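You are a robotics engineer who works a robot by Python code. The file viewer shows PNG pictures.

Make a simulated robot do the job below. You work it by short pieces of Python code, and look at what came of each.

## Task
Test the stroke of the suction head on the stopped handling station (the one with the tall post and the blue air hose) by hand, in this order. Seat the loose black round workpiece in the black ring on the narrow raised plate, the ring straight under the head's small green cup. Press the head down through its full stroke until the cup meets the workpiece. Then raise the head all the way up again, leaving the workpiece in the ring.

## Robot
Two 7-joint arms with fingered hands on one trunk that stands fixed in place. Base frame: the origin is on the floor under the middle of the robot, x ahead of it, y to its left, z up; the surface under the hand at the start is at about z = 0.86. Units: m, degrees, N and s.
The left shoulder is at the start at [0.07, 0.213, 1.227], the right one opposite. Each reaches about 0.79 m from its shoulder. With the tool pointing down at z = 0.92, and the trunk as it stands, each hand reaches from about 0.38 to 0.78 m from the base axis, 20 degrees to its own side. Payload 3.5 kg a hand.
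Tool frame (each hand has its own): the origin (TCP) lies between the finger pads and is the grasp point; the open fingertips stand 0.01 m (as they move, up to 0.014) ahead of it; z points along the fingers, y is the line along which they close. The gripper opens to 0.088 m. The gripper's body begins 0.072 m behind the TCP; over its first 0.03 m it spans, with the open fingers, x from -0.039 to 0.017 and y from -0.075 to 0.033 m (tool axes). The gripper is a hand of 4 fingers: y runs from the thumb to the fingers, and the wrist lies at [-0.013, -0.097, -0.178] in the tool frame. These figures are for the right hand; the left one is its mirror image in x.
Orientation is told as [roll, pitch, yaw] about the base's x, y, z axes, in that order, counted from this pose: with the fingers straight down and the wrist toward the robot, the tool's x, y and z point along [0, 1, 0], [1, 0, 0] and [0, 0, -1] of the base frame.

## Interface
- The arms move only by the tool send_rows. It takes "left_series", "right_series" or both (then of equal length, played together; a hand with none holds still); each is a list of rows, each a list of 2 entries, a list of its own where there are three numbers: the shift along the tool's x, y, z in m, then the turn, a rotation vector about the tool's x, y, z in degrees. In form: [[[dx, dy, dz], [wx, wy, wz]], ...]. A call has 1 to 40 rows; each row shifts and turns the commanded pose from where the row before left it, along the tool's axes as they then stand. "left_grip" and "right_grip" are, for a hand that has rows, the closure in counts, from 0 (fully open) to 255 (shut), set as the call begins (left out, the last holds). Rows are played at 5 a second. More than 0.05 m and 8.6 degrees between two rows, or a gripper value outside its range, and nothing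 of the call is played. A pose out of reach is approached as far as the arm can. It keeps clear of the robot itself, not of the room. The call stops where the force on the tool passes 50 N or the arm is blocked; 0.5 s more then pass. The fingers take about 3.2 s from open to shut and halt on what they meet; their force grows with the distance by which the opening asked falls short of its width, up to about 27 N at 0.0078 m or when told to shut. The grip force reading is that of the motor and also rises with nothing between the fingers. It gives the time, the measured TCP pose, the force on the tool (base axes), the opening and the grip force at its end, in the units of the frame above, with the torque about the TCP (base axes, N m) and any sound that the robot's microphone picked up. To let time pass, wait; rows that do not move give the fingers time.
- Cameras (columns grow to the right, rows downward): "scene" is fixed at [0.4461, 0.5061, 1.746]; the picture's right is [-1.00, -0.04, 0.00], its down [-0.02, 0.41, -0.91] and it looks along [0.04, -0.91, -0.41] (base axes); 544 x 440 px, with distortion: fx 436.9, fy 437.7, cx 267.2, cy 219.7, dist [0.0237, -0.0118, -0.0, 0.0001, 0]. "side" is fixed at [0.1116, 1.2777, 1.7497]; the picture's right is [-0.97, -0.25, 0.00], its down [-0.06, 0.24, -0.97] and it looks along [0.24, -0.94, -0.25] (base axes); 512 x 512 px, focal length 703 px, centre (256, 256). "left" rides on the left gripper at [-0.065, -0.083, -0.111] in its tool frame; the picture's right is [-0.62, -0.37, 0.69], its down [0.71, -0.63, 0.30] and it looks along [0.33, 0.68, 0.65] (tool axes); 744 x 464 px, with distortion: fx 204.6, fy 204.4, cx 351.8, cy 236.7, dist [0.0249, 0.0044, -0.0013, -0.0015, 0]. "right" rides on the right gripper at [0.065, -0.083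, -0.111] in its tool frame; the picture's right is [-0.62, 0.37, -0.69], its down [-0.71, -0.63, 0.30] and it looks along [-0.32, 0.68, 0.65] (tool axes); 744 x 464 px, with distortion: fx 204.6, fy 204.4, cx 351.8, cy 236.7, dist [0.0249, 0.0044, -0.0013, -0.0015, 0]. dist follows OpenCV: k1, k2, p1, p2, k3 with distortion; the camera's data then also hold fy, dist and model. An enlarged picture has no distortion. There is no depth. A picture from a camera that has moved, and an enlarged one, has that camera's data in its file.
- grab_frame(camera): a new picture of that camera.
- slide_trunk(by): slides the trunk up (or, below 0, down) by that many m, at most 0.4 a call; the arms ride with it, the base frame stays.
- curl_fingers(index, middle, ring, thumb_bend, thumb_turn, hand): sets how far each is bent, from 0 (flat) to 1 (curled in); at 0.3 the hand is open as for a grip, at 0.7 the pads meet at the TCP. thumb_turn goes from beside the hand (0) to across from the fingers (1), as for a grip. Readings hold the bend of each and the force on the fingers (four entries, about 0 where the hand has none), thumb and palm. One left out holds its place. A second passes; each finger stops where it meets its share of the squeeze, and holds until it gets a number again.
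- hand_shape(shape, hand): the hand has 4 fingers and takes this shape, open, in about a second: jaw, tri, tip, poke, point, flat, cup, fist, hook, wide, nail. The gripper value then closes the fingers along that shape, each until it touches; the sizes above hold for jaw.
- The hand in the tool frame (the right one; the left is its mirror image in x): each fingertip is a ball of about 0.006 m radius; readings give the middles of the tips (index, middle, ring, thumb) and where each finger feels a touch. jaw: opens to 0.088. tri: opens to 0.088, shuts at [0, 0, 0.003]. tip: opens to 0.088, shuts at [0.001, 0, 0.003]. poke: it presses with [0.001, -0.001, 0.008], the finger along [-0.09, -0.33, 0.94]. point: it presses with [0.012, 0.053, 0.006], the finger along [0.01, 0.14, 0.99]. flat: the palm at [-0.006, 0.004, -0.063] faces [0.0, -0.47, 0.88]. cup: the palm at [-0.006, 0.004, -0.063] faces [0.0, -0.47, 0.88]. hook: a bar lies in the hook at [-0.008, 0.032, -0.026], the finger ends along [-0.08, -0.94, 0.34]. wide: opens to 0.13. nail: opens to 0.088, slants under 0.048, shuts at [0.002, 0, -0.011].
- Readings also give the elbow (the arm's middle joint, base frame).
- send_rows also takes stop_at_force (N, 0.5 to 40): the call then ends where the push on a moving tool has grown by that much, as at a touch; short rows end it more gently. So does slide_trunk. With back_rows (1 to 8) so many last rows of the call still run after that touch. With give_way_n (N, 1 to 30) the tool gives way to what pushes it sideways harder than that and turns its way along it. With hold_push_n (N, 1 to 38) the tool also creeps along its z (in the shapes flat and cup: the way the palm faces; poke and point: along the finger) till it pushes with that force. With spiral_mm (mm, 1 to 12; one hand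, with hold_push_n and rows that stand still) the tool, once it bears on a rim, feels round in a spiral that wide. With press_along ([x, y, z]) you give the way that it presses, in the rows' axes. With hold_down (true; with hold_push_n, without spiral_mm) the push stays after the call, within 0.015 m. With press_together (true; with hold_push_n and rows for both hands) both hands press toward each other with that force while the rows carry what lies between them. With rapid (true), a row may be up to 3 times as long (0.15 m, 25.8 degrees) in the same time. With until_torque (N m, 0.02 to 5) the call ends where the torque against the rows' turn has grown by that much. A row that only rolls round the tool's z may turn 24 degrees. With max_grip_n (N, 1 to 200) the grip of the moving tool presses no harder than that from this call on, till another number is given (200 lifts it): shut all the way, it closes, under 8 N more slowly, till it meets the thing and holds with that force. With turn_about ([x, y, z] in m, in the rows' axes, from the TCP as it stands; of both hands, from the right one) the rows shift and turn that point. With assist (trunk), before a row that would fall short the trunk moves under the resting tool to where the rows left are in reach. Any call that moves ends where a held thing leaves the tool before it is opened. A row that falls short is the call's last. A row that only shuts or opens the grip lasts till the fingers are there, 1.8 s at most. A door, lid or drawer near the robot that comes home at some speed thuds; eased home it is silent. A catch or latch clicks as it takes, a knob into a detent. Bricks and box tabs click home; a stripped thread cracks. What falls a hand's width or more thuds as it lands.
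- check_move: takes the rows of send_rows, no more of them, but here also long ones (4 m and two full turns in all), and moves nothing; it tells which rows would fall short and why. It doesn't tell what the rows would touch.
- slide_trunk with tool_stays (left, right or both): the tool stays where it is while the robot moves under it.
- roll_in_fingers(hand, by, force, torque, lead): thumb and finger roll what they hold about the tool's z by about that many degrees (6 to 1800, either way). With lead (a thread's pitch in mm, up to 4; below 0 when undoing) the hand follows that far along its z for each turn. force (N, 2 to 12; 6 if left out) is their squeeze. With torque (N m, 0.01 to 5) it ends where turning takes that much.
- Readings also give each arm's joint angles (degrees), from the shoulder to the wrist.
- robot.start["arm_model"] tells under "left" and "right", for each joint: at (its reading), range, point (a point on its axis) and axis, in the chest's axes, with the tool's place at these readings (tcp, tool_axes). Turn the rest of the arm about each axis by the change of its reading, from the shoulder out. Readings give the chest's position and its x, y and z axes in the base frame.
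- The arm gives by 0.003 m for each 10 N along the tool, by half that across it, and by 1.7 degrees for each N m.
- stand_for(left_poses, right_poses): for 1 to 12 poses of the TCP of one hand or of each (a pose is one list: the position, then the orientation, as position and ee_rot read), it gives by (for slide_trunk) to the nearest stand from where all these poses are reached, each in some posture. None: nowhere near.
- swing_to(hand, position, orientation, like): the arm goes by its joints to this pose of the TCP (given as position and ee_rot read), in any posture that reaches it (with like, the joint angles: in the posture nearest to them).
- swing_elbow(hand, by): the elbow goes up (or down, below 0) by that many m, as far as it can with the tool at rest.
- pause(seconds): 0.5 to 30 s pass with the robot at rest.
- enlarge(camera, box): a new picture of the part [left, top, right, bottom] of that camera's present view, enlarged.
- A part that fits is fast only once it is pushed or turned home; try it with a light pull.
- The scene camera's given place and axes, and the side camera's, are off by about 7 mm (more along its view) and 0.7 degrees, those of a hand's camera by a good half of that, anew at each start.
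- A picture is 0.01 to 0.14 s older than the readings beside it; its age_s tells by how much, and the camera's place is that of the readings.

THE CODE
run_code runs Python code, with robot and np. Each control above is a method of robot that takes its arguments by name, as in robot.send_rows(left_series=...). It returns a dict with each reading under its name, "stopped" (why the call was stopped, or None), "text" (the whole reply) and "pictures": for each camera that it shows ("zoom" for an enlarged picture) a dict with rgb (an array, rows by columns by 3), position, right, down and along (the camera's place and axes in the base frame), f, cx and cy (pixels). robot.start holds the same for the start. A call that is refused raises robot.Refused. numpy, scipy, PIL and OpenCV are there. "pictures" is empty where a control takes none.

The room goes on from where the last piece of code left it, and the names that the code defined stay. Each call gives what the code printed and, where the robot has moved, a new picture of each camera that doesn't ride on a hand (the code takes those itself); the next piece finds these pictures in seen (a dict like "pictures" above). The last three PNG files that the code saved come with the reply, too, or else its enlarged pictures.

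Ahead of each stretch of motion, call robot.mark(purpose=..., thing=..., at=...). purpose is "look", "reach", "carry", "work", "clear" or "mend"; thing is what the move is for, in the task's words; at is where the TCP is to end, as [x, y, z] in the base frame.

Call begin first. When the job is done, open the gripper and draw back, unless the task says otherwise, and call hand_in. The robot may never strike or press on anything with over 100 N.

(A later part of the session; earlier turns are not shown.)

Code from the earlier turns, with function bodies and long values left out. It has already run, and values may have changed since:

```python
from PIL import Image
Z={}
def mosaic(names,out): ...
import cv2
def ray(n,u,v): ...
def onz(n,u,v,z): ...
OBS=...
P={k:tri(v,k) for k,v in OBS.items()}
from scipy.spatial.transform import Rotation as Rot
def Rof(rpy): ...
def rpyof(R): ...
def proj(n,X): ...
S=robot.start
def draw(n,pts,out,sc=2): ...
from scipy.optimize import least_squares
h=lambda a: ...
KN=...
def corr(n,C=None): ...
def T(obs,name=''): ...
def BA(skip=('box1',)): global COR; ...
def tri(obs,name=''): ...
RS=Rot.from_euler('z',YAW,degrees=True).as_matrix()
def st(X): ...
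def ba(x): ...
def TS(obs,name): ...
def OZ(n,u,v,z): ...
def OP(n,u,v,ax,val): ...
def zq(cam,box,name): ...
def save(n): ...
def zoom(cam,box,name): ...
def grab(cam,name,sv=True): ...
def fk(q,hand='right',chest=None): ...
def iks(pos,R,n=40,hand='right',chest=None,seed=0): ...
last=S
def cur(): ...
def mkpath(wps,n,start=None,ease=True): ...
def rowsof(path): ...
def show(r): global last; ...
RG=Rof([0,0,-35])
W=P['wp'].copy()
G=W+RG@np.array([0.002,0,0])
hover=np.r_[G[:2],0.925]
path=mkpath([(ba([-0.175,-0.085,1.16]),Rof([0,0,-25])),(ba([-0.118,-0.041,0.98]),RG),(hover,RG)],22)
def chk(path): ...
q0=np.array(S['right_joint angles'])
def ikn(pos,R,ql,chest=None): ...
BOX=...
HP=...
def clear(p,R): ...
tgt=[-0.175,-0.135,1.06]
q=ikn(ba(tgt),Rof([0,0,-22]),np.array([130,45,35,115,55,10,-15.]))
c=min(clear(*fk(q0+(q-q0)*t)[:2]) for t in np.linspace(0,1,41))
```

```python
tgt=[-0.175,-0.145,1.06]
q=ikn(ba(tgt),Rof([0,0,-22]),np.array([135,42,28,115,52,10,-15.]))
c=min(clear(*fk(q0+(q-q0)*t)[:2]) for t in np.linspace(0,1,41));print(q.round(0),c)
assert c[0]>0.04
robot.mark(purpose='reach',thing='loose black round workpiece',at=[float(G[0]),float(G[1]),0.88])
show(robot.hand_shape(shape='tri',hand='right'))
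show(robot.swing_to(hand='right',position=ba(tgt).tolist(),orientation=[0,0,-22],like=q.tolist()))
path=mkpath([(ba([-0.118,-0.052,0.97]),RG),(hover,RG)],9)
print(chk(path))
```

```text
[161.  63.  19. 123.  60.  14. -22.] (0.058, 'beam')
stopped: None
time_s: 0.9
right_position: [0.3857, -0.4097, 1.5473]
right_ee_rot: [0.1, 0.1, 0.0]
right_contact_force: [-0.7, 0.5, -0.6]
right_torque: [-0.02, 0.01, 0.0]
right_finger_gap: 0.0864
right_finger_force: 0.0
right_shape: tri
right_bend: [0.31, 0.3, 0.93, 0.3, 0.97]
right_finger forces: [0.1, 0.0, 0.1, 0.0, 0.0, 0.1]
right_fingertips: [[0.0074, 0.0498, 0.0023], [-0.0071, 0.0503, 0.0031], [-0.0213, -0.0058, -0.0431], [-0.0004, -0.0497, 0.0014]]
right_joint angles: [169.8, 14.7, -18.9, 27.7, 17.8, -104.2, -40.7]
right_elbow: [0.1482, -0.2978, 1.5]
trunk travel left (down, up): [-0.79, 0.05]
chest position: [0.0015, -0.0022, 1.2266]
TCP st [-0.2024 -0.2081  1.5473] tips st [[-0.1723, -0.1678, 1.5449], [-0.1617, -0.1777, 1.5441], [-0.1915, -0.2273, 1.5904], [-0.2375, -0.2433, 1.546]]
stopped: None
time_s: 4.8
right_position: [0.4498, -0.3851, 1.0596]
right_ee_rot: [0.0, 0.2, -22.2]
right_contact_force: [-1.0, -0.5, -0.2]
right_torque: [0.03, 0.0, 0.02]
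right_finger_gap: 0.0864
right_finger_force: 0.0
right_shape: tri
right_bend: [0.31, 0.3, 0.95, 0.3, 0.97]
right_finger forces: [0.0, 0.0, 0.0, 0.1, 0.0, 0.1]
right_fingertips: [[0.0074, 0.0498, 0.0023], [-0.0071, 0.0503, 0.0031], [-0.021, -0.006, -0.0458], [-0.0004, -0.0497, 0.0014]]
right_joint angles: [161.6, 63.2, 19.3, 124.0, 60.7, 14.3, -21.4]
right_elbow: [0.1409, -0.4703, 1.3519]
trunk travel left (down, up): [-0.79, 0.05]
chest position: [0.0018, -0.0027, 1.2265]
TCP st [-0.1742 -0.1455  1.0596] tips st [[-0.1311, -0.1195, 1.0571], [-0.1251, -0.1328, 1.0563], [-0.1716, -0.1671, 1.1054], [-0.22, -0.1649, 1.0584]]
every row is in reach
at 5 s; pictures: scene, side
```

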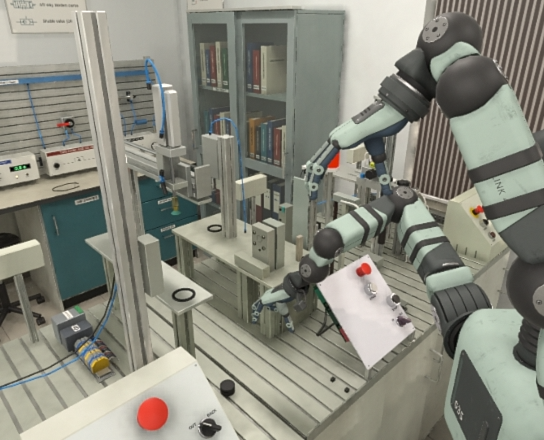

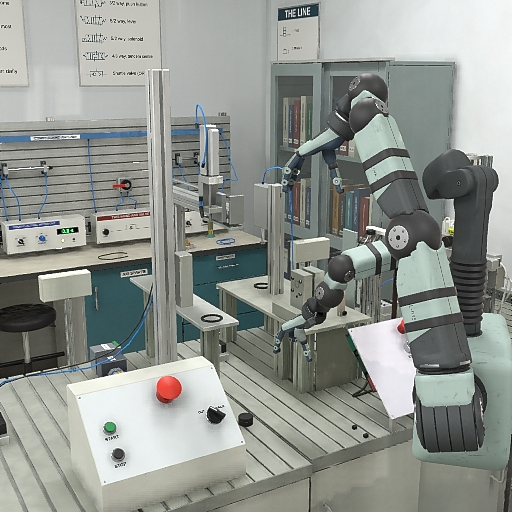

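```python
def box_at(cam,X,w,hh=None):
    grab(cam,'_t',False);u=proj(corr('_t'),X);H,Wd=Z['_t']['rgb'].shape[:2]
    hh=hh or w*H/Wd
    l=int(np.clip(u[0]-w/2,0,Wd-w));t=int(np.clip(u[1]-hh/2,0,H-hh))
    return [l,t,int(l+w),int(t+hh)]
def look(cam,X,w,name,sv=True):
    zq(cam,box_at(cam,X,w),name)
    if sv: save(name)
def circ(c,r,n=16): return [np.array(c)+r*np.array([np.cos(a),np.sin(a),0]) for a in np.linspace(0,2*np.pi,n,endpoint=False)]
def drawc(n,pts,out=None,sc=1):
    im=np.array(Z[n]['rgb'],dtype=np.uint8).copy();im=cv2.resize(im,None,fx=sc,fy=sc,interpolation=cv2.INTER_CUBIC);c=corr(n)
    for X in pts:
        u=(proj(c,X)+.5)*sc-.5
        if abs(u).max()<5000: cv2.circle(im,(int(round(u[0])),int(round(u[1]))),2,(255,0,0),-1)
    Image.fromarray(im).save(out or n+'.png')
def tipsnow():
    p,R=cur();return [p+R@np.array(t) for t in last['right_fingertips']]
look('right',W,125,'g0');drawc('g0',circ(W,.02)+[W])
hover=np.r_[W[:2],0.92]
robot.mark(purpose='reach',thing='loose black round workpiece',at=[float(W[0]),float(W[1]),0.88])
path=mkpath([(ba([-0.118,-0.052,0.97]),RG),(hover,RG)],9)
show(robot.send_rows(right_series=rowsof(path),right_grip=75))
look('right',W,160,'g1');drawc('g1',circ(W,.02)+[W]+tipsnow())
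look('scene',W+[0,0,.02],70,'g2');drawc('g2',circ(W,.02)+[W]+tipsnow())
```

```text
stopped: None
time_s: 7.1
right_position: [0.5706, -0.3543, 0.9232]
right_ee_rot: [-0.1, -0.2, -34.6]
right_contact_force: [0.9, -0.2, -0.2]
right_torque: [0.01, -0.01, -0.02]
right_finger_gap: 0.0604
right_finger_force: 0.1
right_shape: tri
right_bend: [0.42, 0.42, 0.95, 0.44, 0.99]
right_finger forces: [0.0, 0.0, 0.0, 0.1, 0.0, 0.1]
right_fingertips: [[0.0077, 0.0366, 0.0038], [-0.0069, 0.0368, 0.0026], [-0.021, -0.006, -0.0458], [0.0002, -0.0382, 0.0018]]
right_joint angles: [115.9, 35.1, 28.7, 92.4, 42.6, 18.1, -1.6]
right_elbow: [0.3064, -0.3725, 1.3124]
right joints allow a turn about the tool's z of: [70.0, -130.0]
trunk travel left (down, up): [-0.79, 0.05]
chest position: [0.0029, -0.0016, 1.2265]
TCP st [-0.1101 -0.0386  0.9232] tips st [[-0.0755, -0.0245, 0.9195], [-0.0727, -0.0389, 0.9207], [-0.1125, -0.0602, 0.969], [-0.1478, -0.0451, 0.9213]]
at 7 s; pictures: scene, side, g0.png, g1.png, g2.png
```

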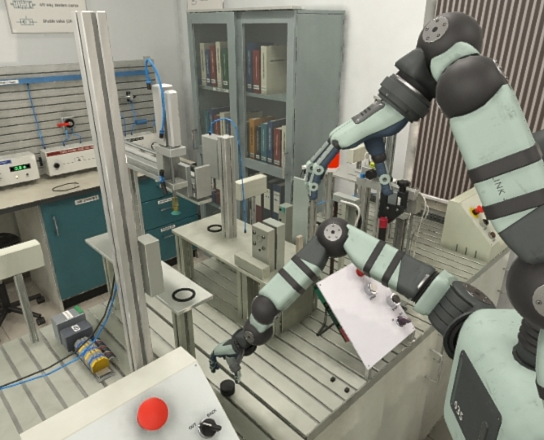

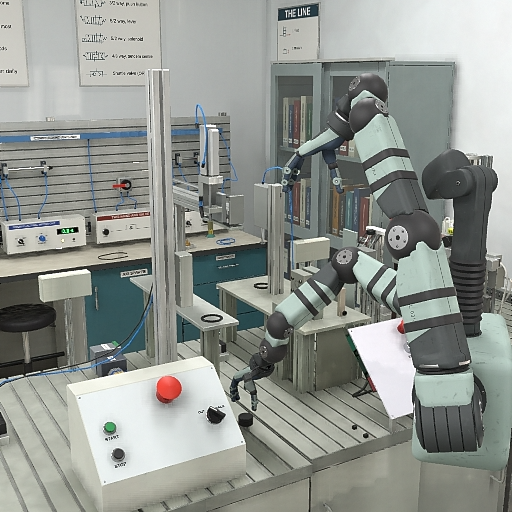

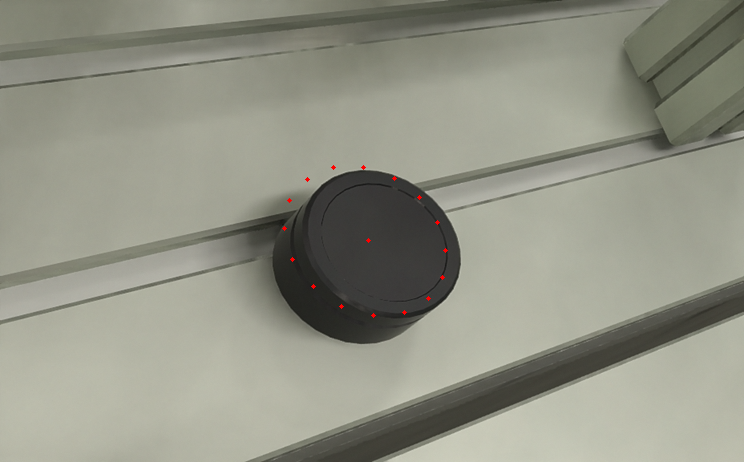

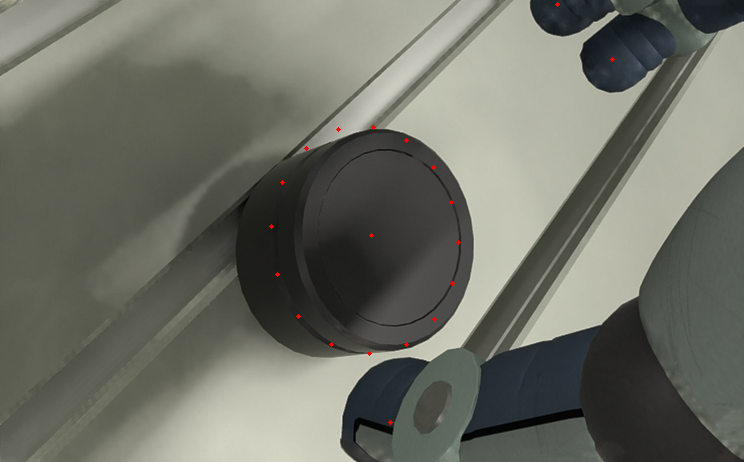

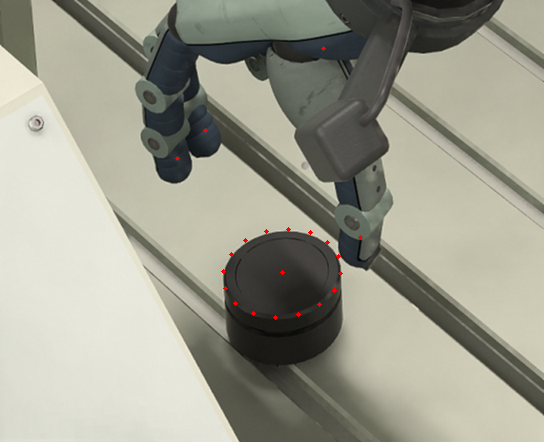

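```python
def cammat(p): return np.array([p['right'],p['down'],p['along']]).T
_p=S['pictures']['right'];_R=Rof(S['right_ee_rot'])
CT=_R.T@(np.array(_p['position'])-S['right_position']);CR=_R.T@cammat(_p)
def tcpfrom(n):
    p=Z[n];R=Rot.from_matrix(cammat(p)@CR.T).as_matrix();return np.array(p['position'])-R@CT,R
grab('right','now',False)
for n in('g0','g1','now'):
    p,R=tcpfrom(n);print(n,p.round(4),rpyof(R).round(2),Z[n]['age_s'])
print(robot.grab_frame(camera='right')['text'])
p,R=tcpfrom('now');tp=[p+R@np.array(t) for t in last['right_fingertips']]
look('right',W,160,'g1b');drawc('g1b',circ(W,.02)+[W]+tp)
look('scene',W+[0,0,.02],70,'g2');drawc('g2',circ(W,.02)+[W]+tp,sc=2)
look('side',W+[0,0,.02],60,'g3');drawc('g3',circ(W,.02)+[W]+tp,sc=2)
```

```text
g0 [ 0.4503 -0.3847  1.0602] [  0.1    0.14 -22.28] 0.047
g1 [ 0.5713 -0.3553  0.9221] [ -0.07  -0.24 -34.69] 0.047
now [ 0.5713 -0.3553  0.9221] [ -0.07  -0.24 -34.69] 0.047
taken
at 7 s; pictures: g1b.png, g2.png, g3.png
```

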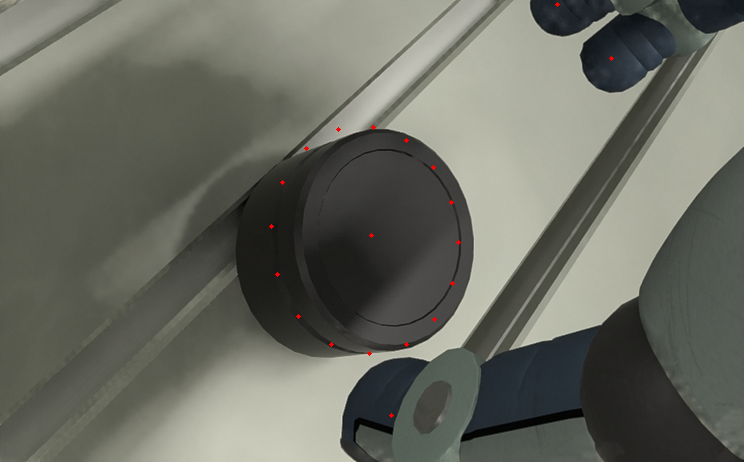

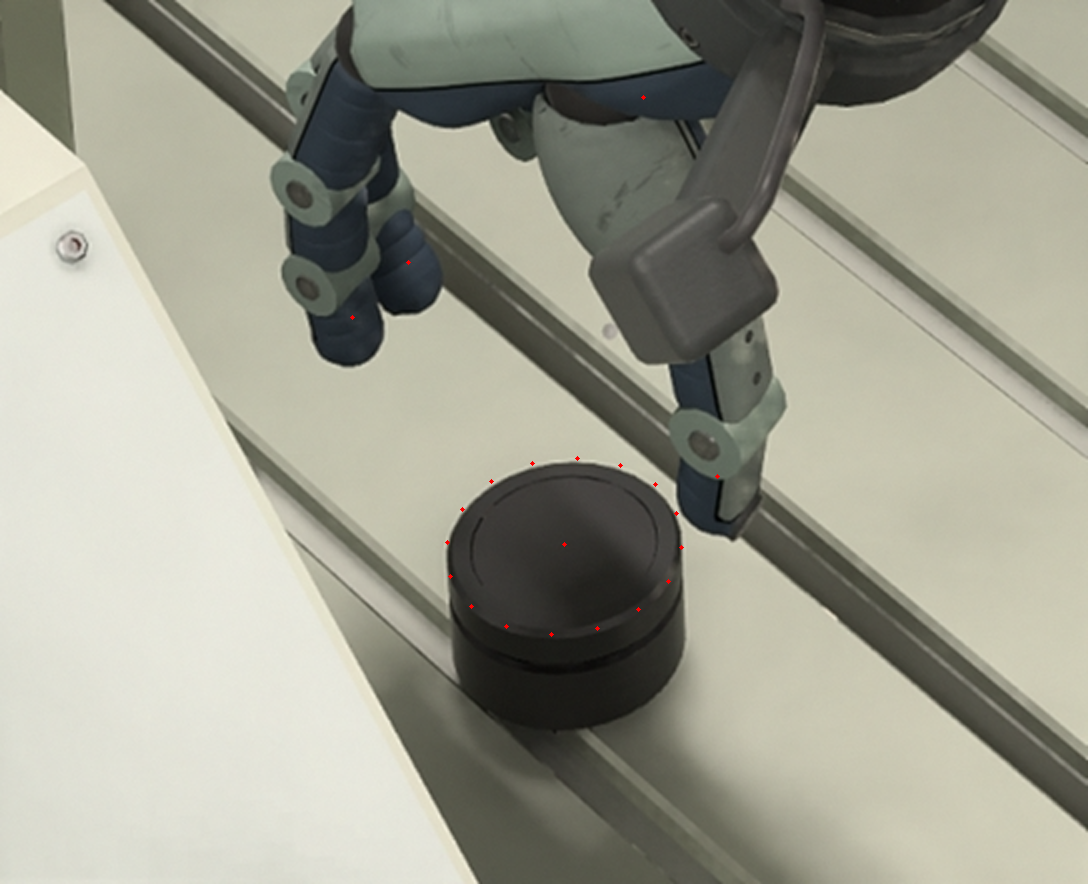

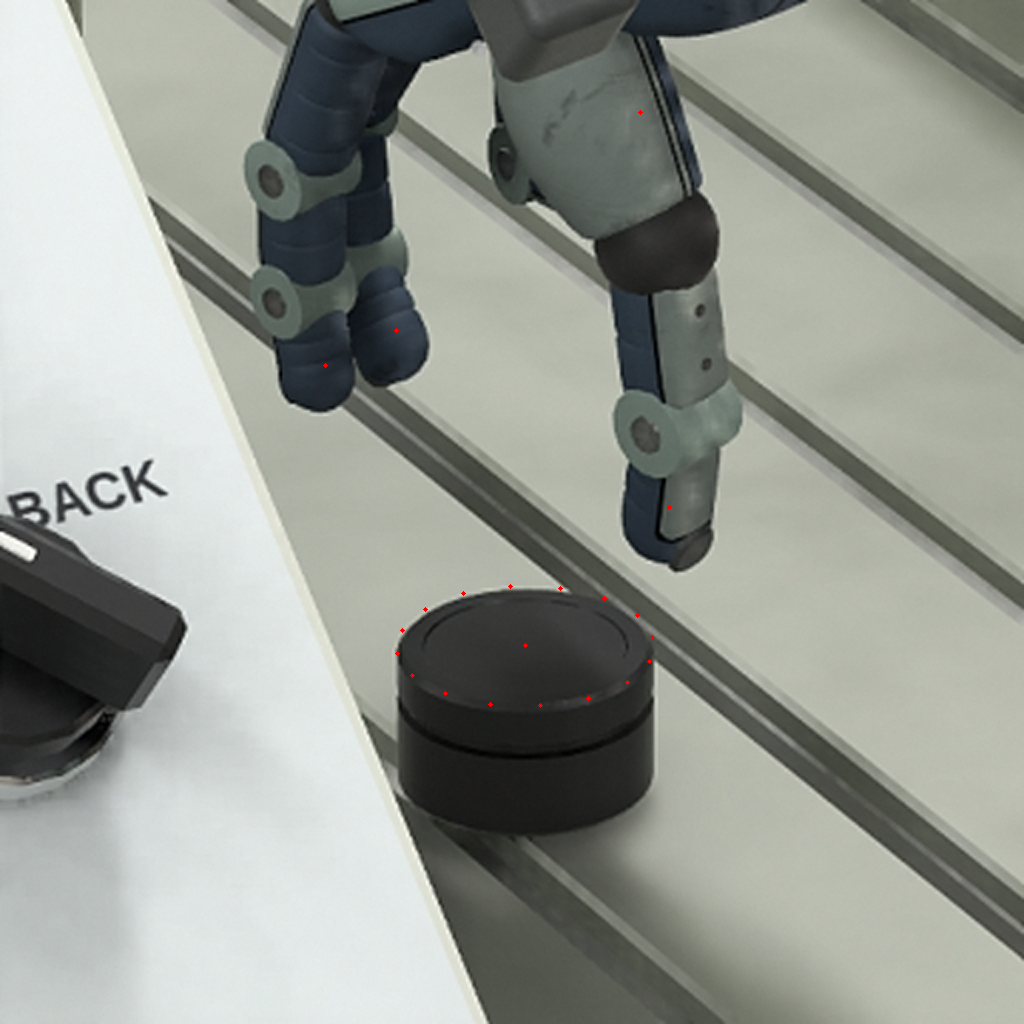

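```python
OBS['wp']=[('g2',h(564),h(544)),('g3',h(526),h(644)),('l2',416,202),('rr3',247,294),('g0',383,242),('g1b',388,238)]
KN+=[('g2',h(348),h(332),tp[0]),('g2',h(409),h(282),tp[1]),('g2',h(716),h(498),tp[3]),('g3',h(318),h(375),tp[0]),('g3',h(390),h(348),tp[1]),('g3',h(665),h(523),tp[3]),('g1b',558,6,tp[0]),('g1b',611,62,tp[1])]
BA()
W=P['wp'].copy()
drawc('g1b',circ(W,.02)+[W]+tp);drawc('g3',circ(W,.02)+circ(W-[0,0,.0225],.02)+[W]+tp)
```

```text
scene [  9.9   1.7 -14.4] [0.31 0.61 0.43]
side [ 4.3 -4.3 -5.1] [ 0.29 -0.65 -0.23]
left [-0.6  1.7  2.4] [ 0.13  0.38 -0.48]
right [-1.8 -0.5  5.3] [-0.59 -0.32 -0.16]
cost 19.190204295281138
cup [ 0.6747 -0.4046  1.3545] [0.5, 0.4, 0.4, 0.6]
ring1 [ 0.6754 -0.4057  1.1321] [0.0, 0.2, 0.6, 0.4]
ring2 [ 0.8425 -0.5727  1.135 ] [0.1, 0.1]
wp [ 0.5692 -0.3587  0.8836] [0.1, 0.2, 0.9, 1.0, 0.8, 0.4]
pc1 [ 0.6751 -0.3355  1.1285] [0.3, 0.2, 0.6, 0.2]
pc2 [ 0.6017 -0.4091  1.1276] [0.5, 0.5, 1.0, 0.6]
gb [ 0.6664 -0.3727  1.511 ] [0.7, 0.2, 0.6]
endtop1 [ 0.6236 -0.4091  1.4612] [0.2, 0.3, 0.3]
endtop2 [ 0.5959 -0.4393  1.4605] [0.2, 0.2, 0.4]
box1 [ 0.7535 -0.3255  1.2879] [10.1, 10.1]
fit [ 0.7048 -0.4007  1.6371] [0.4, 0.4, 0.7]
fit2 [ 0.684  -0.3802  1.5406] [0.3, 0.3, 0.3]
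s_tr [ 0.616  -0.2225  1.0711] [0.1, 0.1, 0.2, 0.3]
s_tl [0.8447 0.0077 1.0708] [0.3, 0.5, 0.2]
s_br [ 0.5102 -0.1173  0.9452] [0.1, 0.2, 0.1]
s_bl [0.7391 0.1129 0.945 ] [0.0, 0.1, 0.1]
desk_back_r [ 0.6606 -0.2783  1.0758] [0.4, 1.1, 1.3, 0.3]
[0.4, 0.8, 0.4, 0.9, 0.1, 0.8, 0.7, 1.5, 0.3, 0.3, 0.5, 0.6, 0.9, 0.5, 1.6, 0.7, 0.4, 0.7, 0.7, 0.8, 0.3, 0.1, 0.1, 0.4]
at 7 s; pictures: g1b.png, g3.png
```

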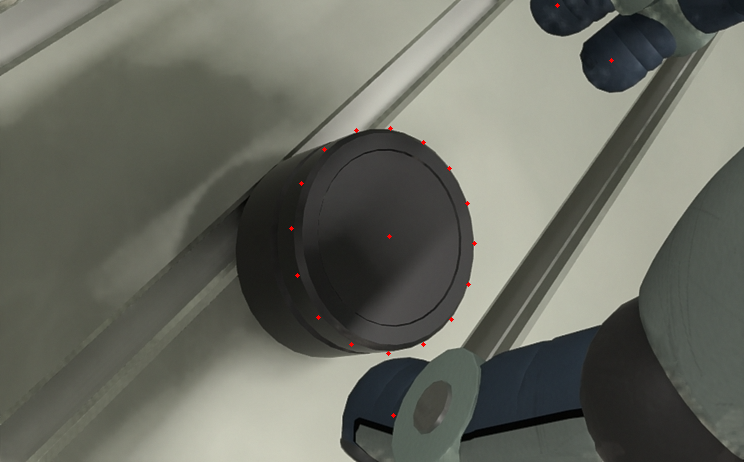

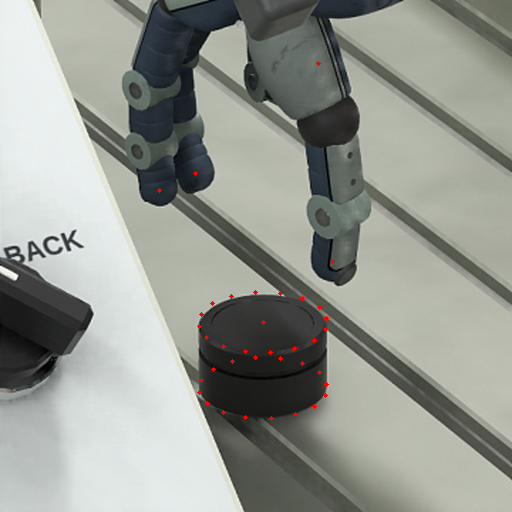

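```python
def cur2():
    grab('right','now',False);p,R=tcpfrom('now');p1,R1=cur()
    return (p+p1)/2,Rot.from_matrix(np.array([R,R1])).mean().as_matrix()
Gp=np.r_[W[:2],0.8768]
robot.mark(purpose='reach',thing='loose black round workpiece',at=Gp.tolist())
path=mkpath([(np.r_[W[:2],0.897],RG),(Gp,RG)],5,start=cur2())
show(robot.send_rows(right_series=rowsof(path)))
print(cur2()[0])
look('right',W,160,'g4');drawc('g4',circ(W,.02)+[W]+tipsnow())
look('scene',W+[0,0,.02],70,'g5')
```

```text
stopped: None
time_s: 8.4
right_position: [0.5687, -0.3589, 0.876]
right_ee_rot: [-0.1, -0.2, -35.2]
right_contact_force: [-0.1, 1.0, -0.3]
right_torque: [-0.02, -0.01, 0.02]
right_finger_gap: 0.0606
right_finger_force: 0.1
right_shape: tri
right_bend: [0.42, 0.42, 0.95, 0.44, 0.99]
right_finger forces: [0.0, 0.1, 0.0, 0.1, 0.0, 0.1]
right_fingertips: [[0.0077, 0.0366, 0.0038], [-0.0069, 0.0368, 0.0026], [-0.021, -0.006, -0.0458], [0.0002, -0.0382, 0.0018]]
right_joint angles: [107.8, 34.9, 29.5, 88.3, 38.8, 21.4, -2.3]
right_elbow: [0.3161, -0.3711, 1.2787]
right joints allow a turn about the tool's z of: [60.0, -120.0]
trunk travel left (down, up): [-0.79, 0.05]
chest position: [0.003, -0.0017, 1.227]
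TCP st [-0.1082 -0.0432  0.876 ] tips st [[-0.0734, -0.0295, 0.8723], [-0.0708, -0.0439, 0.8735], [-0.1109, -0.0648, 0.9218], [-0.1459, -0.0493, 0.8741]]
[ 0.56853717 -0.35938709  0.87511991]
at 8 s; pictures: scene, side, g4.png, g5.png
```

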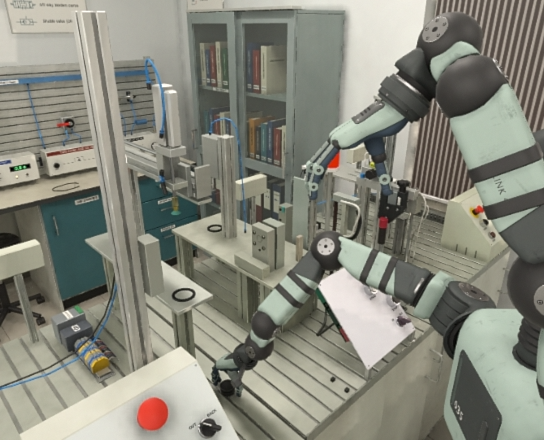

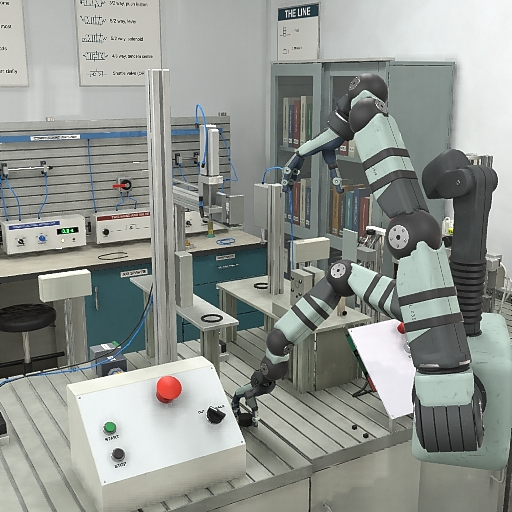

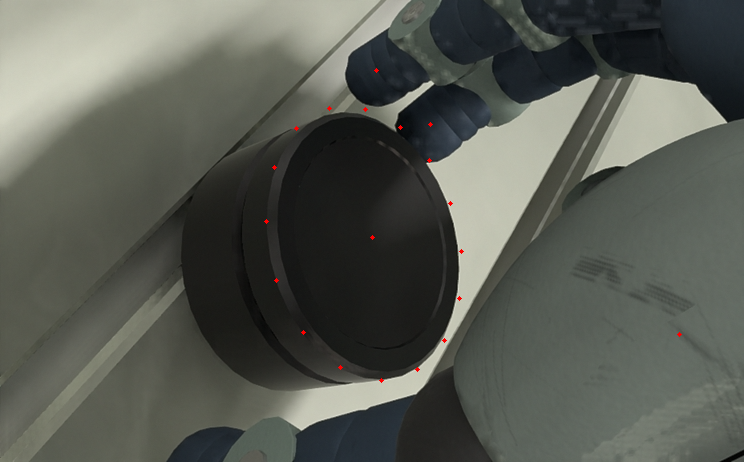

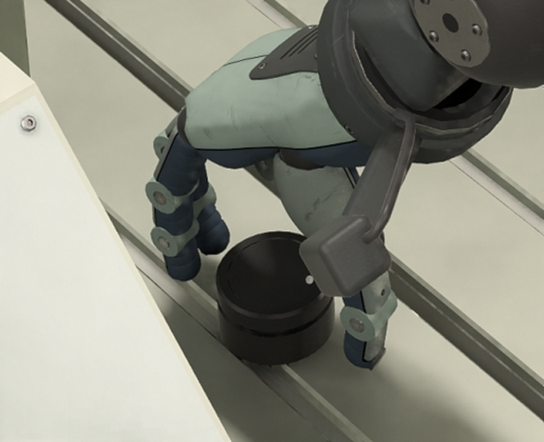

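```python
ZR=[[0,0,0],[0,0,0]]
show(robot.send_rows(right_series=[[[0,0,-0.0015],[0,0,0]]]+[ZR]*5,right_grip=255,max_grip_n=9))
print(cur2()[0])
look('right',W,180,'g6');drawc('g6',circ(W,.02)+[W]+tipsnow())
look('scene',W+[0,0,.02],70,'g7');look('side',W+[0,0,.02],60,'g8')
```

```text
stopped: None
time_s: 10.1
right_position: [0.5689, -0.359, 0.8767]
right_ee_rot: [0.2, -0.1, -35.1]
right_contact_force: [0.2, 0.0, 0.4]
right_mean force: [0.02, -0.12, 0.11]
right_torque: [0.0, -0.01, -0.01]
right_finger_gap: 0.0354
right_finger_force: 5.4
right_shape: tri
right_bend: [0.54, 0.55, 0.95, 0.52, 1.0]
right_finger forces: [1.6, 1.8, 0.0, 0.0, 3.3, 0.0]
right_fingertips: [[0.0063, 0.0232, 0.0027], [-0.007, 0.0234, 0.0022], [-0.0209, -0.0054, -0.0467], [-0.0005, -0.025, 0.0022]]
right_touch: [[0.007, 0.0182, 0.0029], [-0.0061, 0.0179, 0.0041], -, [0.0011, -0.0195, 0.0021]]
right_joint angles: [108.0, 34.9, 29.6, 88.4, 38.8, 21.4, -2.3]
right_elbow: [0.3161, -0.3711, 1.2787]
right joints allow a turn about the tool's z of: [60.0, -120.0]
trunk travel left (down, up): [-0.79, 0.05]
chest position: [0.0028, -0.0016, 1.227]
TCP st [-0.108  -0.0431  0.8767] tips st [[-0.0862, -0.033, 0.8741], [-0.0838, -0.0461, 0.8745], [-0.1099, -0.0648, 0.9233], [-0.1326, -0.0478, 0.8745]]
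[ 0.56846133 -0.35933376  0.87684512]
at 10 s; pictures: scene, side, g6.png, g7.png, g8.png
```

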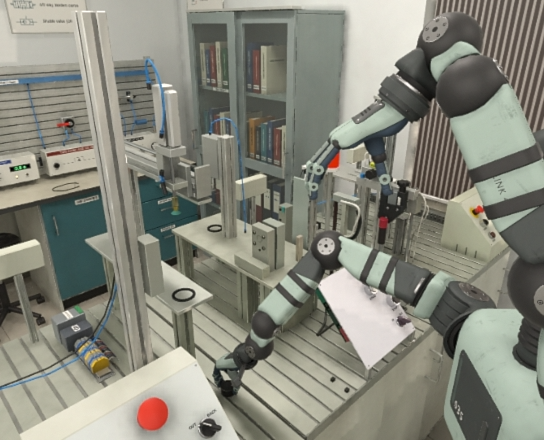

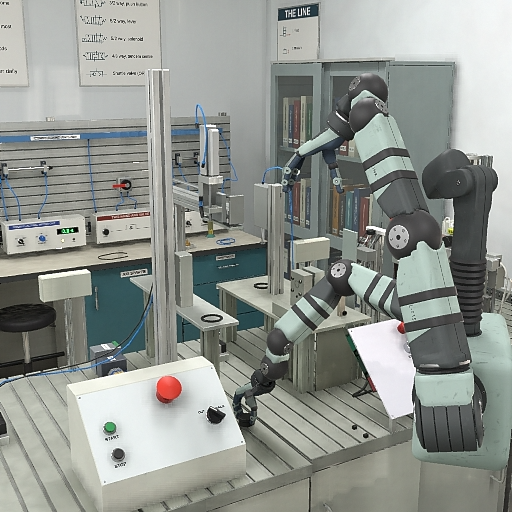

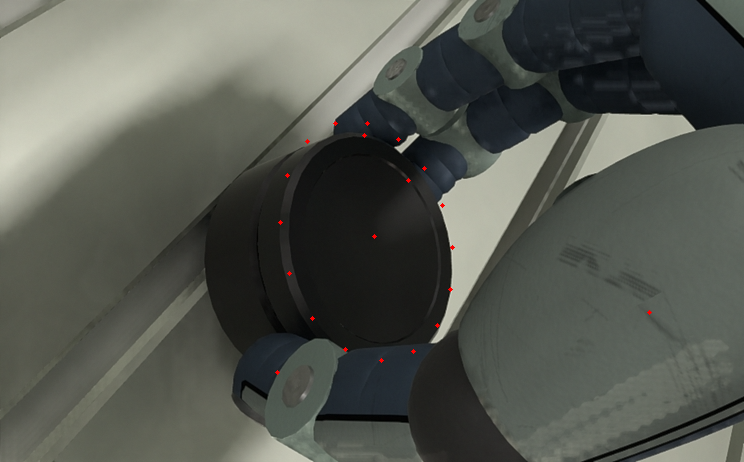

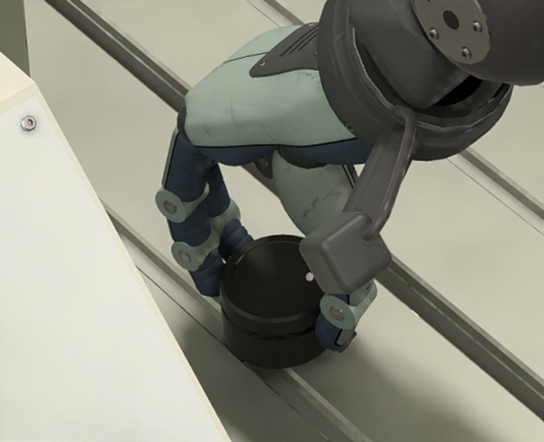

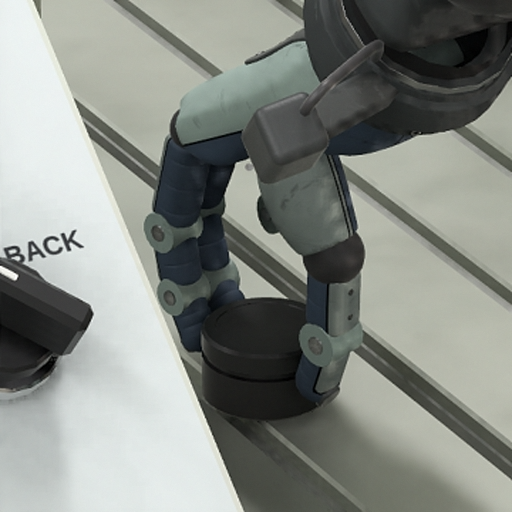

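```python
OS=np.array([P['ring1'][0],P['ring1'][1],0])
HP=[([x,.024,.003],.007) for x in(.007,-.007)]+[([x,.04,-.03],.009) for x in(.012,-.012)]+[([0,0,.005],.023),([.065,-.083,-.111],.025),([-.013,-.097,-.178],.04),([-.013,-.13,-.222],.045),([-.01,0,-.08],.03),([-.013,-.07,-.14],.04)]
hv=ba([0.001,0,1.161])
path=mkpath([(ba([-0.110,-0.042,0.92]),RG),(ba([-0.125,-0.036,1.06]),RG),(ba([-0.113,-0.03,1.15]),RG),(ba([-0.065,-0.017,1.178]),RG),(ba([-0.015,-0.003,1.171]),RG),(hv,RG)],18,start=cur2())
for p,R in path: print(st(p).round(3),clear(p,R))
print(chk(path))
```

```text
[-0.109 -0.042  0.877] (0.037, 'leg')
[-0.109 -0.042  0.883] (0.037, 'leg')
[-0.109 -0.042  0.894] (0.038, 'leg')
[-0.11  -0.042  0.911] (0.038, 'leg')
[-0.111 -0.042  0.934] (0.04, 'leg')
[-0.114 -0.041  0.963] (0.043, 'leg')
[-0.119 -0.04   0.992] (0.047, 'leg')
[-0.122 -0.038  1.02 ] (0.043, 'plate')
[-0.125 -0.037  1.049] (0.042, 'plate')
[-0.124 -0.035  1.079] (0.025, 'plate')
[-0.122 -0.034  1.11 ] (0.022, 'plate')
[-0.117 -0.031  1.138] (0.035, 'plate')
[-0.107 -0.028  1.159] (0.033, 'plate')
[-0.08  -0.021  1.175] (0.026, 'plate')
[-0.052 -0.013  1.177] (0.018, 'plate')
[-0.029 -0.007  1.174] (0.015, 'plate')
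[-0.013 -0.003  1.17 ] (0.011, 'plate')
[-0.004 -0.001  1.165] (0.006, 'plate')
[ 0.001 -0.     1.161] (0.002, 'plate')
every row is in reach
at 10 s; pictures: scene, side
```

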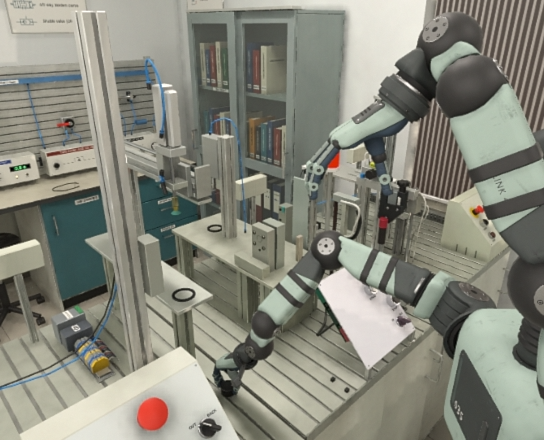

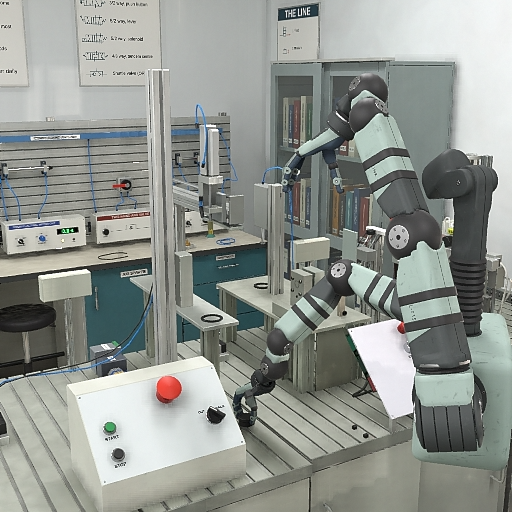

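```python
robot.mark(purpose='carry',thing='loose black round workpiece',at=ba([0.001,0,1.145]).tolist())
show(robot.send_rows(right_series=rowsof(path)+[ZR]))
print(st(cur2()[0]))
RC=P['ring1']
look('right',RC+[0,0,.015],180,'c1');drawc('c1',circ(RC,.022)+circ(RC,.03)+[RC],sc=2)
look('scene',RC+[0,0,.02],70,'c2');drawc('c2',circ(RC,.022)+tipsnow(),sc=2)
look('side',RC+[0,0,.02],60,'c3');drawc('c3',circ(RC,.022)+tipsnow(),sc=2)
```

```text
stopped: None
time_s: 14.6
right_position: [0.6764, -0.4052, 1.1608]
right_ee_rot: [-0.2, 0.4, -35.1]
right_contact_force: [0.0, -1.0, 0.1]
right_torque: [-0.01, -0.03, 0.01]
right_finger_gap: 0.0335
right_finger_force: 9.2
right_shape: tri
right_bend: [0.55, 0.55, 1.0, 0.55, 1.0]
right_finger forces: [3.7, 4.0, 0.0, 0.1, 7.5, 0.1]
right_fingertips: [[0.0066, 0.0218, 0.0041], [-0.007, 0.0214, 0.0025], [-0.0209, -0.0039, -0.0549], [0.0, -0.0245, 0.002]]
right_touch: [[0.0072, 0.0198, 0.0038], [-0.0063, 0.0177, 0.003], -, [0.0014, -0.0201, 0.002]]
right_joint angles: [123.2, 18.8, 24.7, 40.6, 53.0, -29.0, -26.5]
right_elbow: [0.3215, -0.2959, 1.362]
right joints allow a turn about the tool's z of: [30.0, -60.0]
trunk travel left (down, up): [-0.79, 0.05]
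chest position: [0.0033, -0.0015, 1.2262]
TCP st [0.0004 0.0011 1.1608] tips st [[0.0207, 0.0112, 1.1565], [0.0226, -0.0022, 1.1582], [0.0004, -0.0199, 1.2158], [-0.0238, -0.003, 1.159]]
[0.00076554 0.00090239 1.16014327]
at 15 s; pictures: scene, side, c1.png, c2.png, c3.png
```

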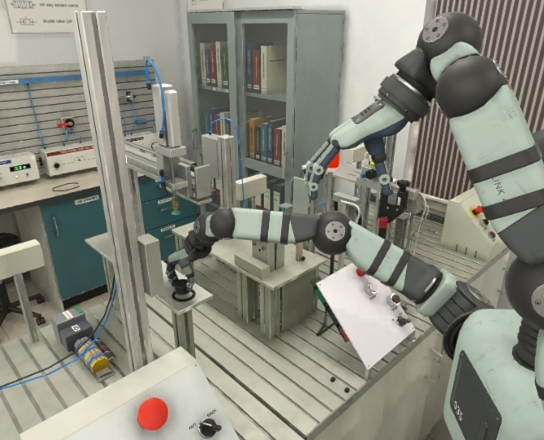

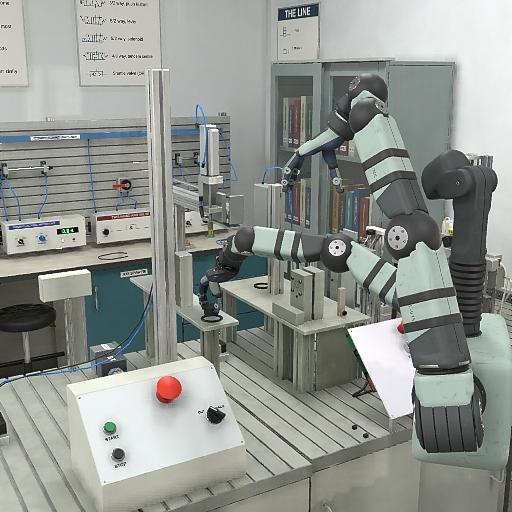

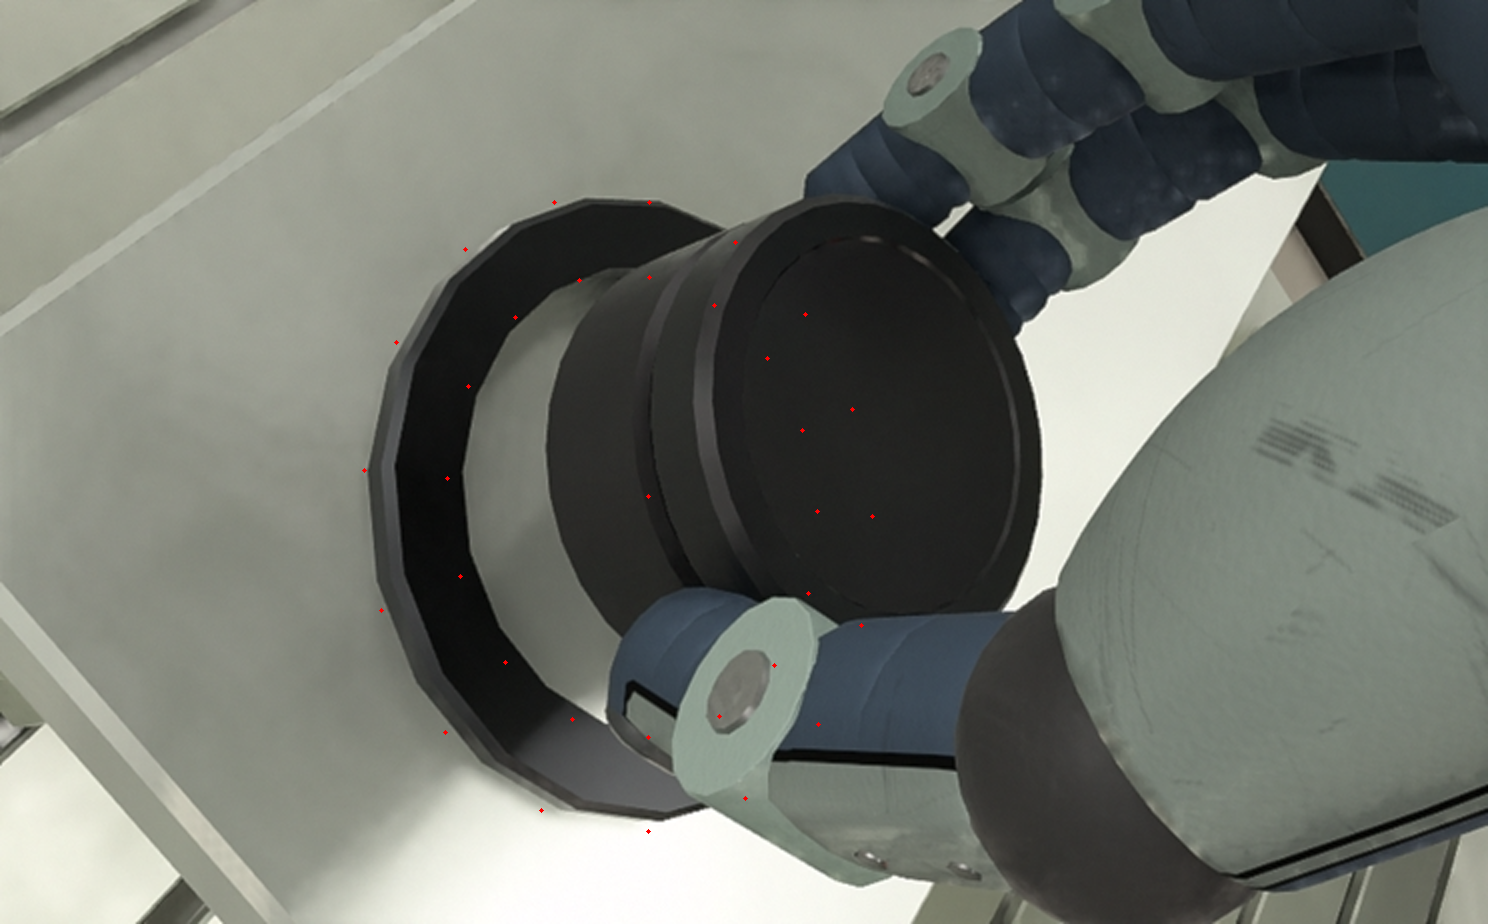

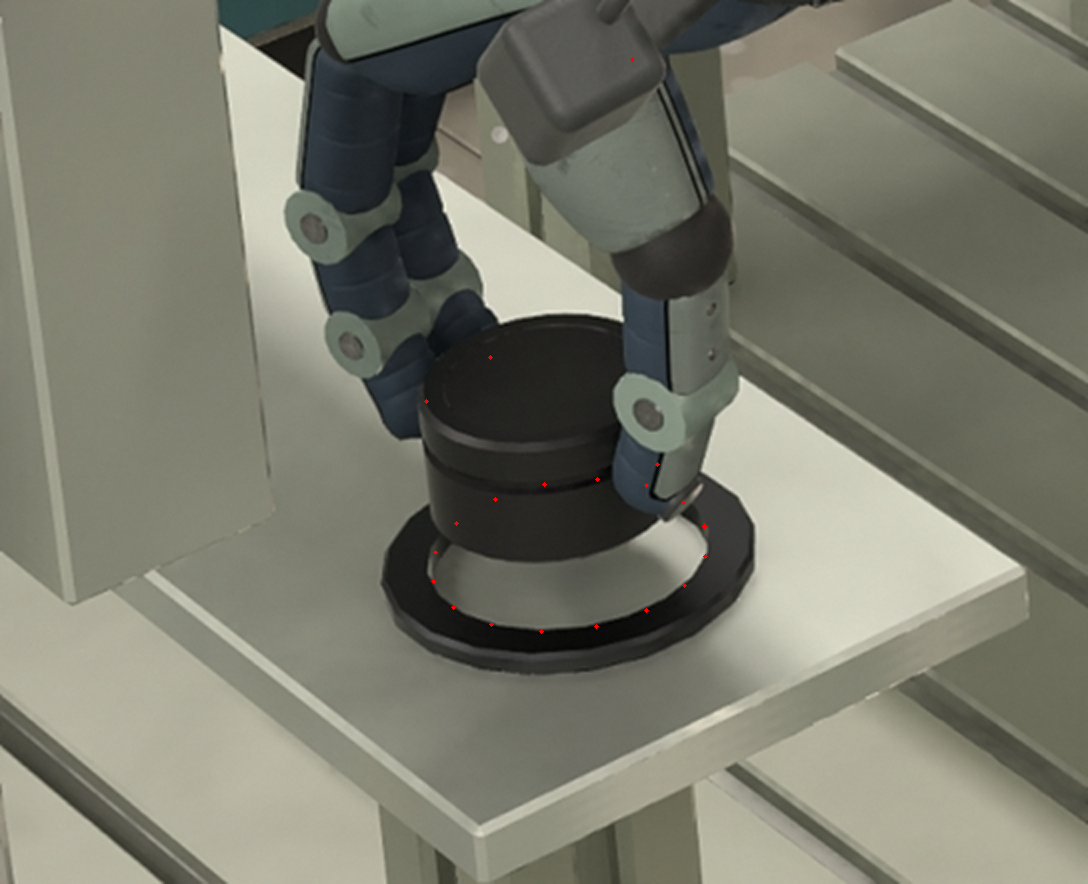

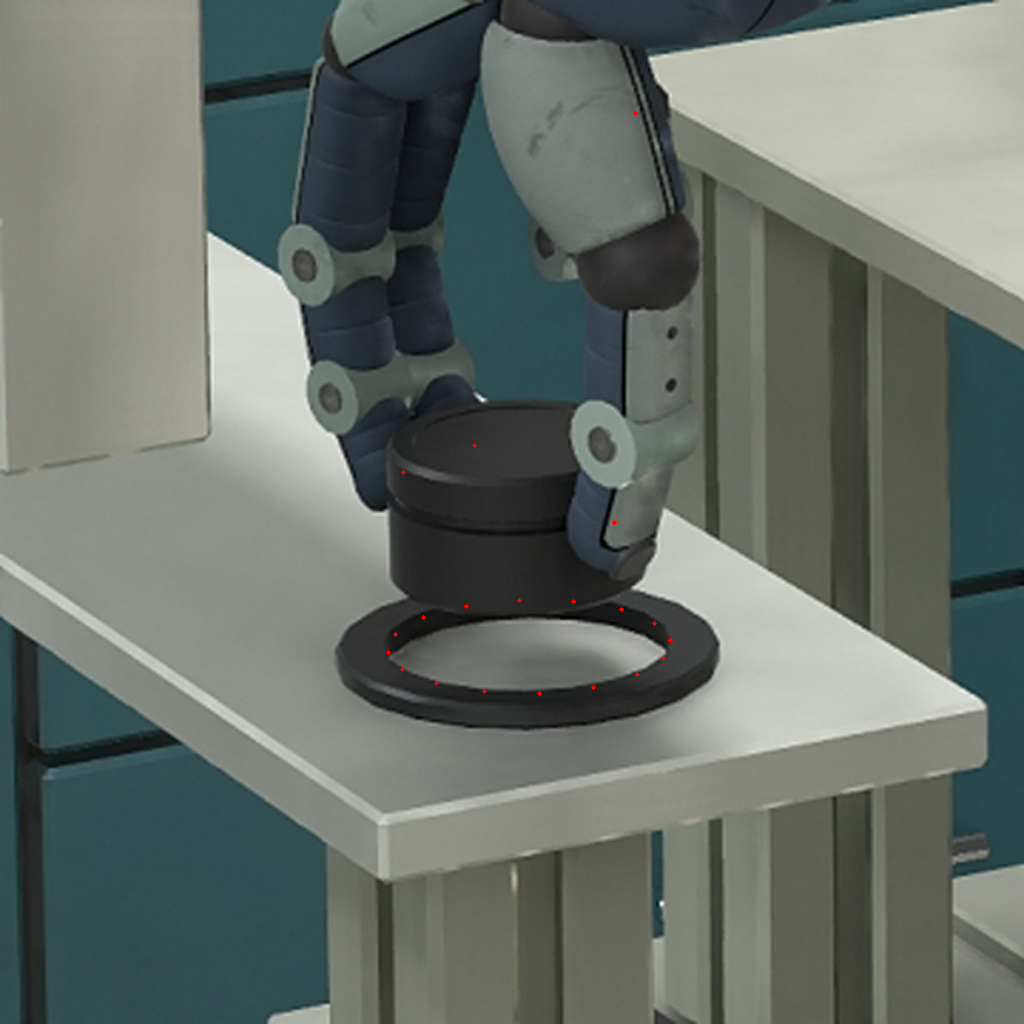

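```python
wt=TS([('c1',h(882),h(428)),('c2',h(543),h(377)),('c3',h(514),h(440))],'held top')
TS([('c2',h(543),h(377)),('c3',h(514),h(440))],'held top fixed')
def fitc(n,pts,z,r=None):
    Q=np.array([OZ(n,h(u),h(v),z)[:2] for u,v in pts])
    s=least_squares(lambda x:np.linalg.norm(Q-x[:2],axis=1)-(x[2] if r is None else r),[0,0,.02]);return s.x.round(4)
inner=[(620,267),(575,282),(510,333),(478,388),(463,468),(470,552),(498,627),(547,688),(603,722)]
for z in(1.131,1.132,1.133,1.134): print(z,fitc('c1',inner,z))
bot=[(640,265),(585,315),(556,380),(546,450),(555,520),(582,590),(615,632)]
for z in(1.143,1.144,1.145,1.146): print(z,fitc('c1',bot,z),fitc('c1',bot,z,.02))
print(OZ('c1',h(882),h(428),wt[2]))
```

```text
held top [-0.0005  0.0019  1.1665]  [0.4, 0.2, 0.3
held top fixed [0.0003 0.0017 1.1661]  [0.1, 0.1
1.131 [ 0.0025 -0.0013  0.0226]
1.132 [ 0.0018 -0.001   0.0224]
1.133 [ 0.0011 -0.0006  0.0223]
1.134 [ 0.0004 -0.0001  0.0221]
1.143 [0.002  0.0003 0.0202] [0.0018 0.0005 0.02  ]
1.144 [0.0014 0.0006 0.0202] [0.0013 0.0008 0.02  ]
1.145 [0.0006 0.0011 0.0199] [0.0006 0.001  0.02  ]
1.146 [-0.      0.0014  0.0199] [0.     0.0013 0.02  ]
[-0.0007  0.0016  1.1665]
at 15 s; pictures: none, as the robot has not moved
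```

```python
def srow(d,R=None):
    R=cur()[1] if R is None else R
    return [(R.T@RS@np.array(d,float)).tolist(),[0,0,0]]
rows=[srow([0.0002,-.001,-.003],RG),srow([0,-.0006,-.004],RG),srow([0,0,-.004],RG)]+[srow([0,0,-.002],RG)]*2+[srow([0,0,-.001],RG)]*4
show(robot.send_rows(right_series=rows,stop_at_force=2.5))
print(st(cur2()[0]))
look('right',RC+[0,0,.015],180,'c1');look('scene',RC+[0,0,.02],70,'c2');look('side',RC+[0,0,.02],60,'c3')
```

```text
stopped: stopped in row 9 (right hand): the force on the tool changed by as much as was asked; the commanded pose now lies on the row's line, as far along as the tool got
time_s: 16.9
right_position: [0.675, -0.4073, 1.1444]
right_ee_rot: [-0.2, 0.3, -35.1]
right_contact_force: [-0.2, -0.1, 0.8]
right_torque: [0.03, -0.01, -0.02]
right_finger_gap: 0.0335
right_finger_force: 9.1
right_shape: tri
right_bend: [0.55, 0.55, 1.0, 0.55, 1.0]
right_finger forces: [4.0, 4.1, 0.0, 0.0, 7.6, 0.0]
right_fingertips: [[0.0069, 0.022, 0.0025], [-0.007, 0.0214, 0.0025], [-0.0209, -0.0039, -0.0549], [0.0, -0.0245, 0.002]]
right_touch: [[0.0072, 0.0193, 0.0041], [-0.0059, 0.0182, 0.0031], -, [0.0005, -0.0195, 0.0026]]
right_joint angles: [123.0, 20.6, 25.9, 43.8, 52.0, -25.8, -25.4]
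right_elbow: [0.3225, -0.3047, 1.3578]
right joints allow a turn about the tool's z of: [30.0, -60.0]
trunk travel left (down, up): [-0.789, 0.051]
chest position: [0.003, -0.0013, 1.2261]
stopped in row 9 (right hand): the force on the tool changed by as much as was asked; the commanded pose now lies on the row's line, as far along as the tool got
TCP st [ 0.0009 -0.0014  1.1444] tips st [[0.0214, 0.0091, 1.1418], [0.0231, -0.0047, 1.1418], [0.0008, -0.0224, 1.1994], [-0.0233, -0.0055, 1.1425]]
[ 0.00136065 -0.0012164   1.14396395]
at 17 s; pictures: scene, side, c1.png, c2.png, c3.png
```

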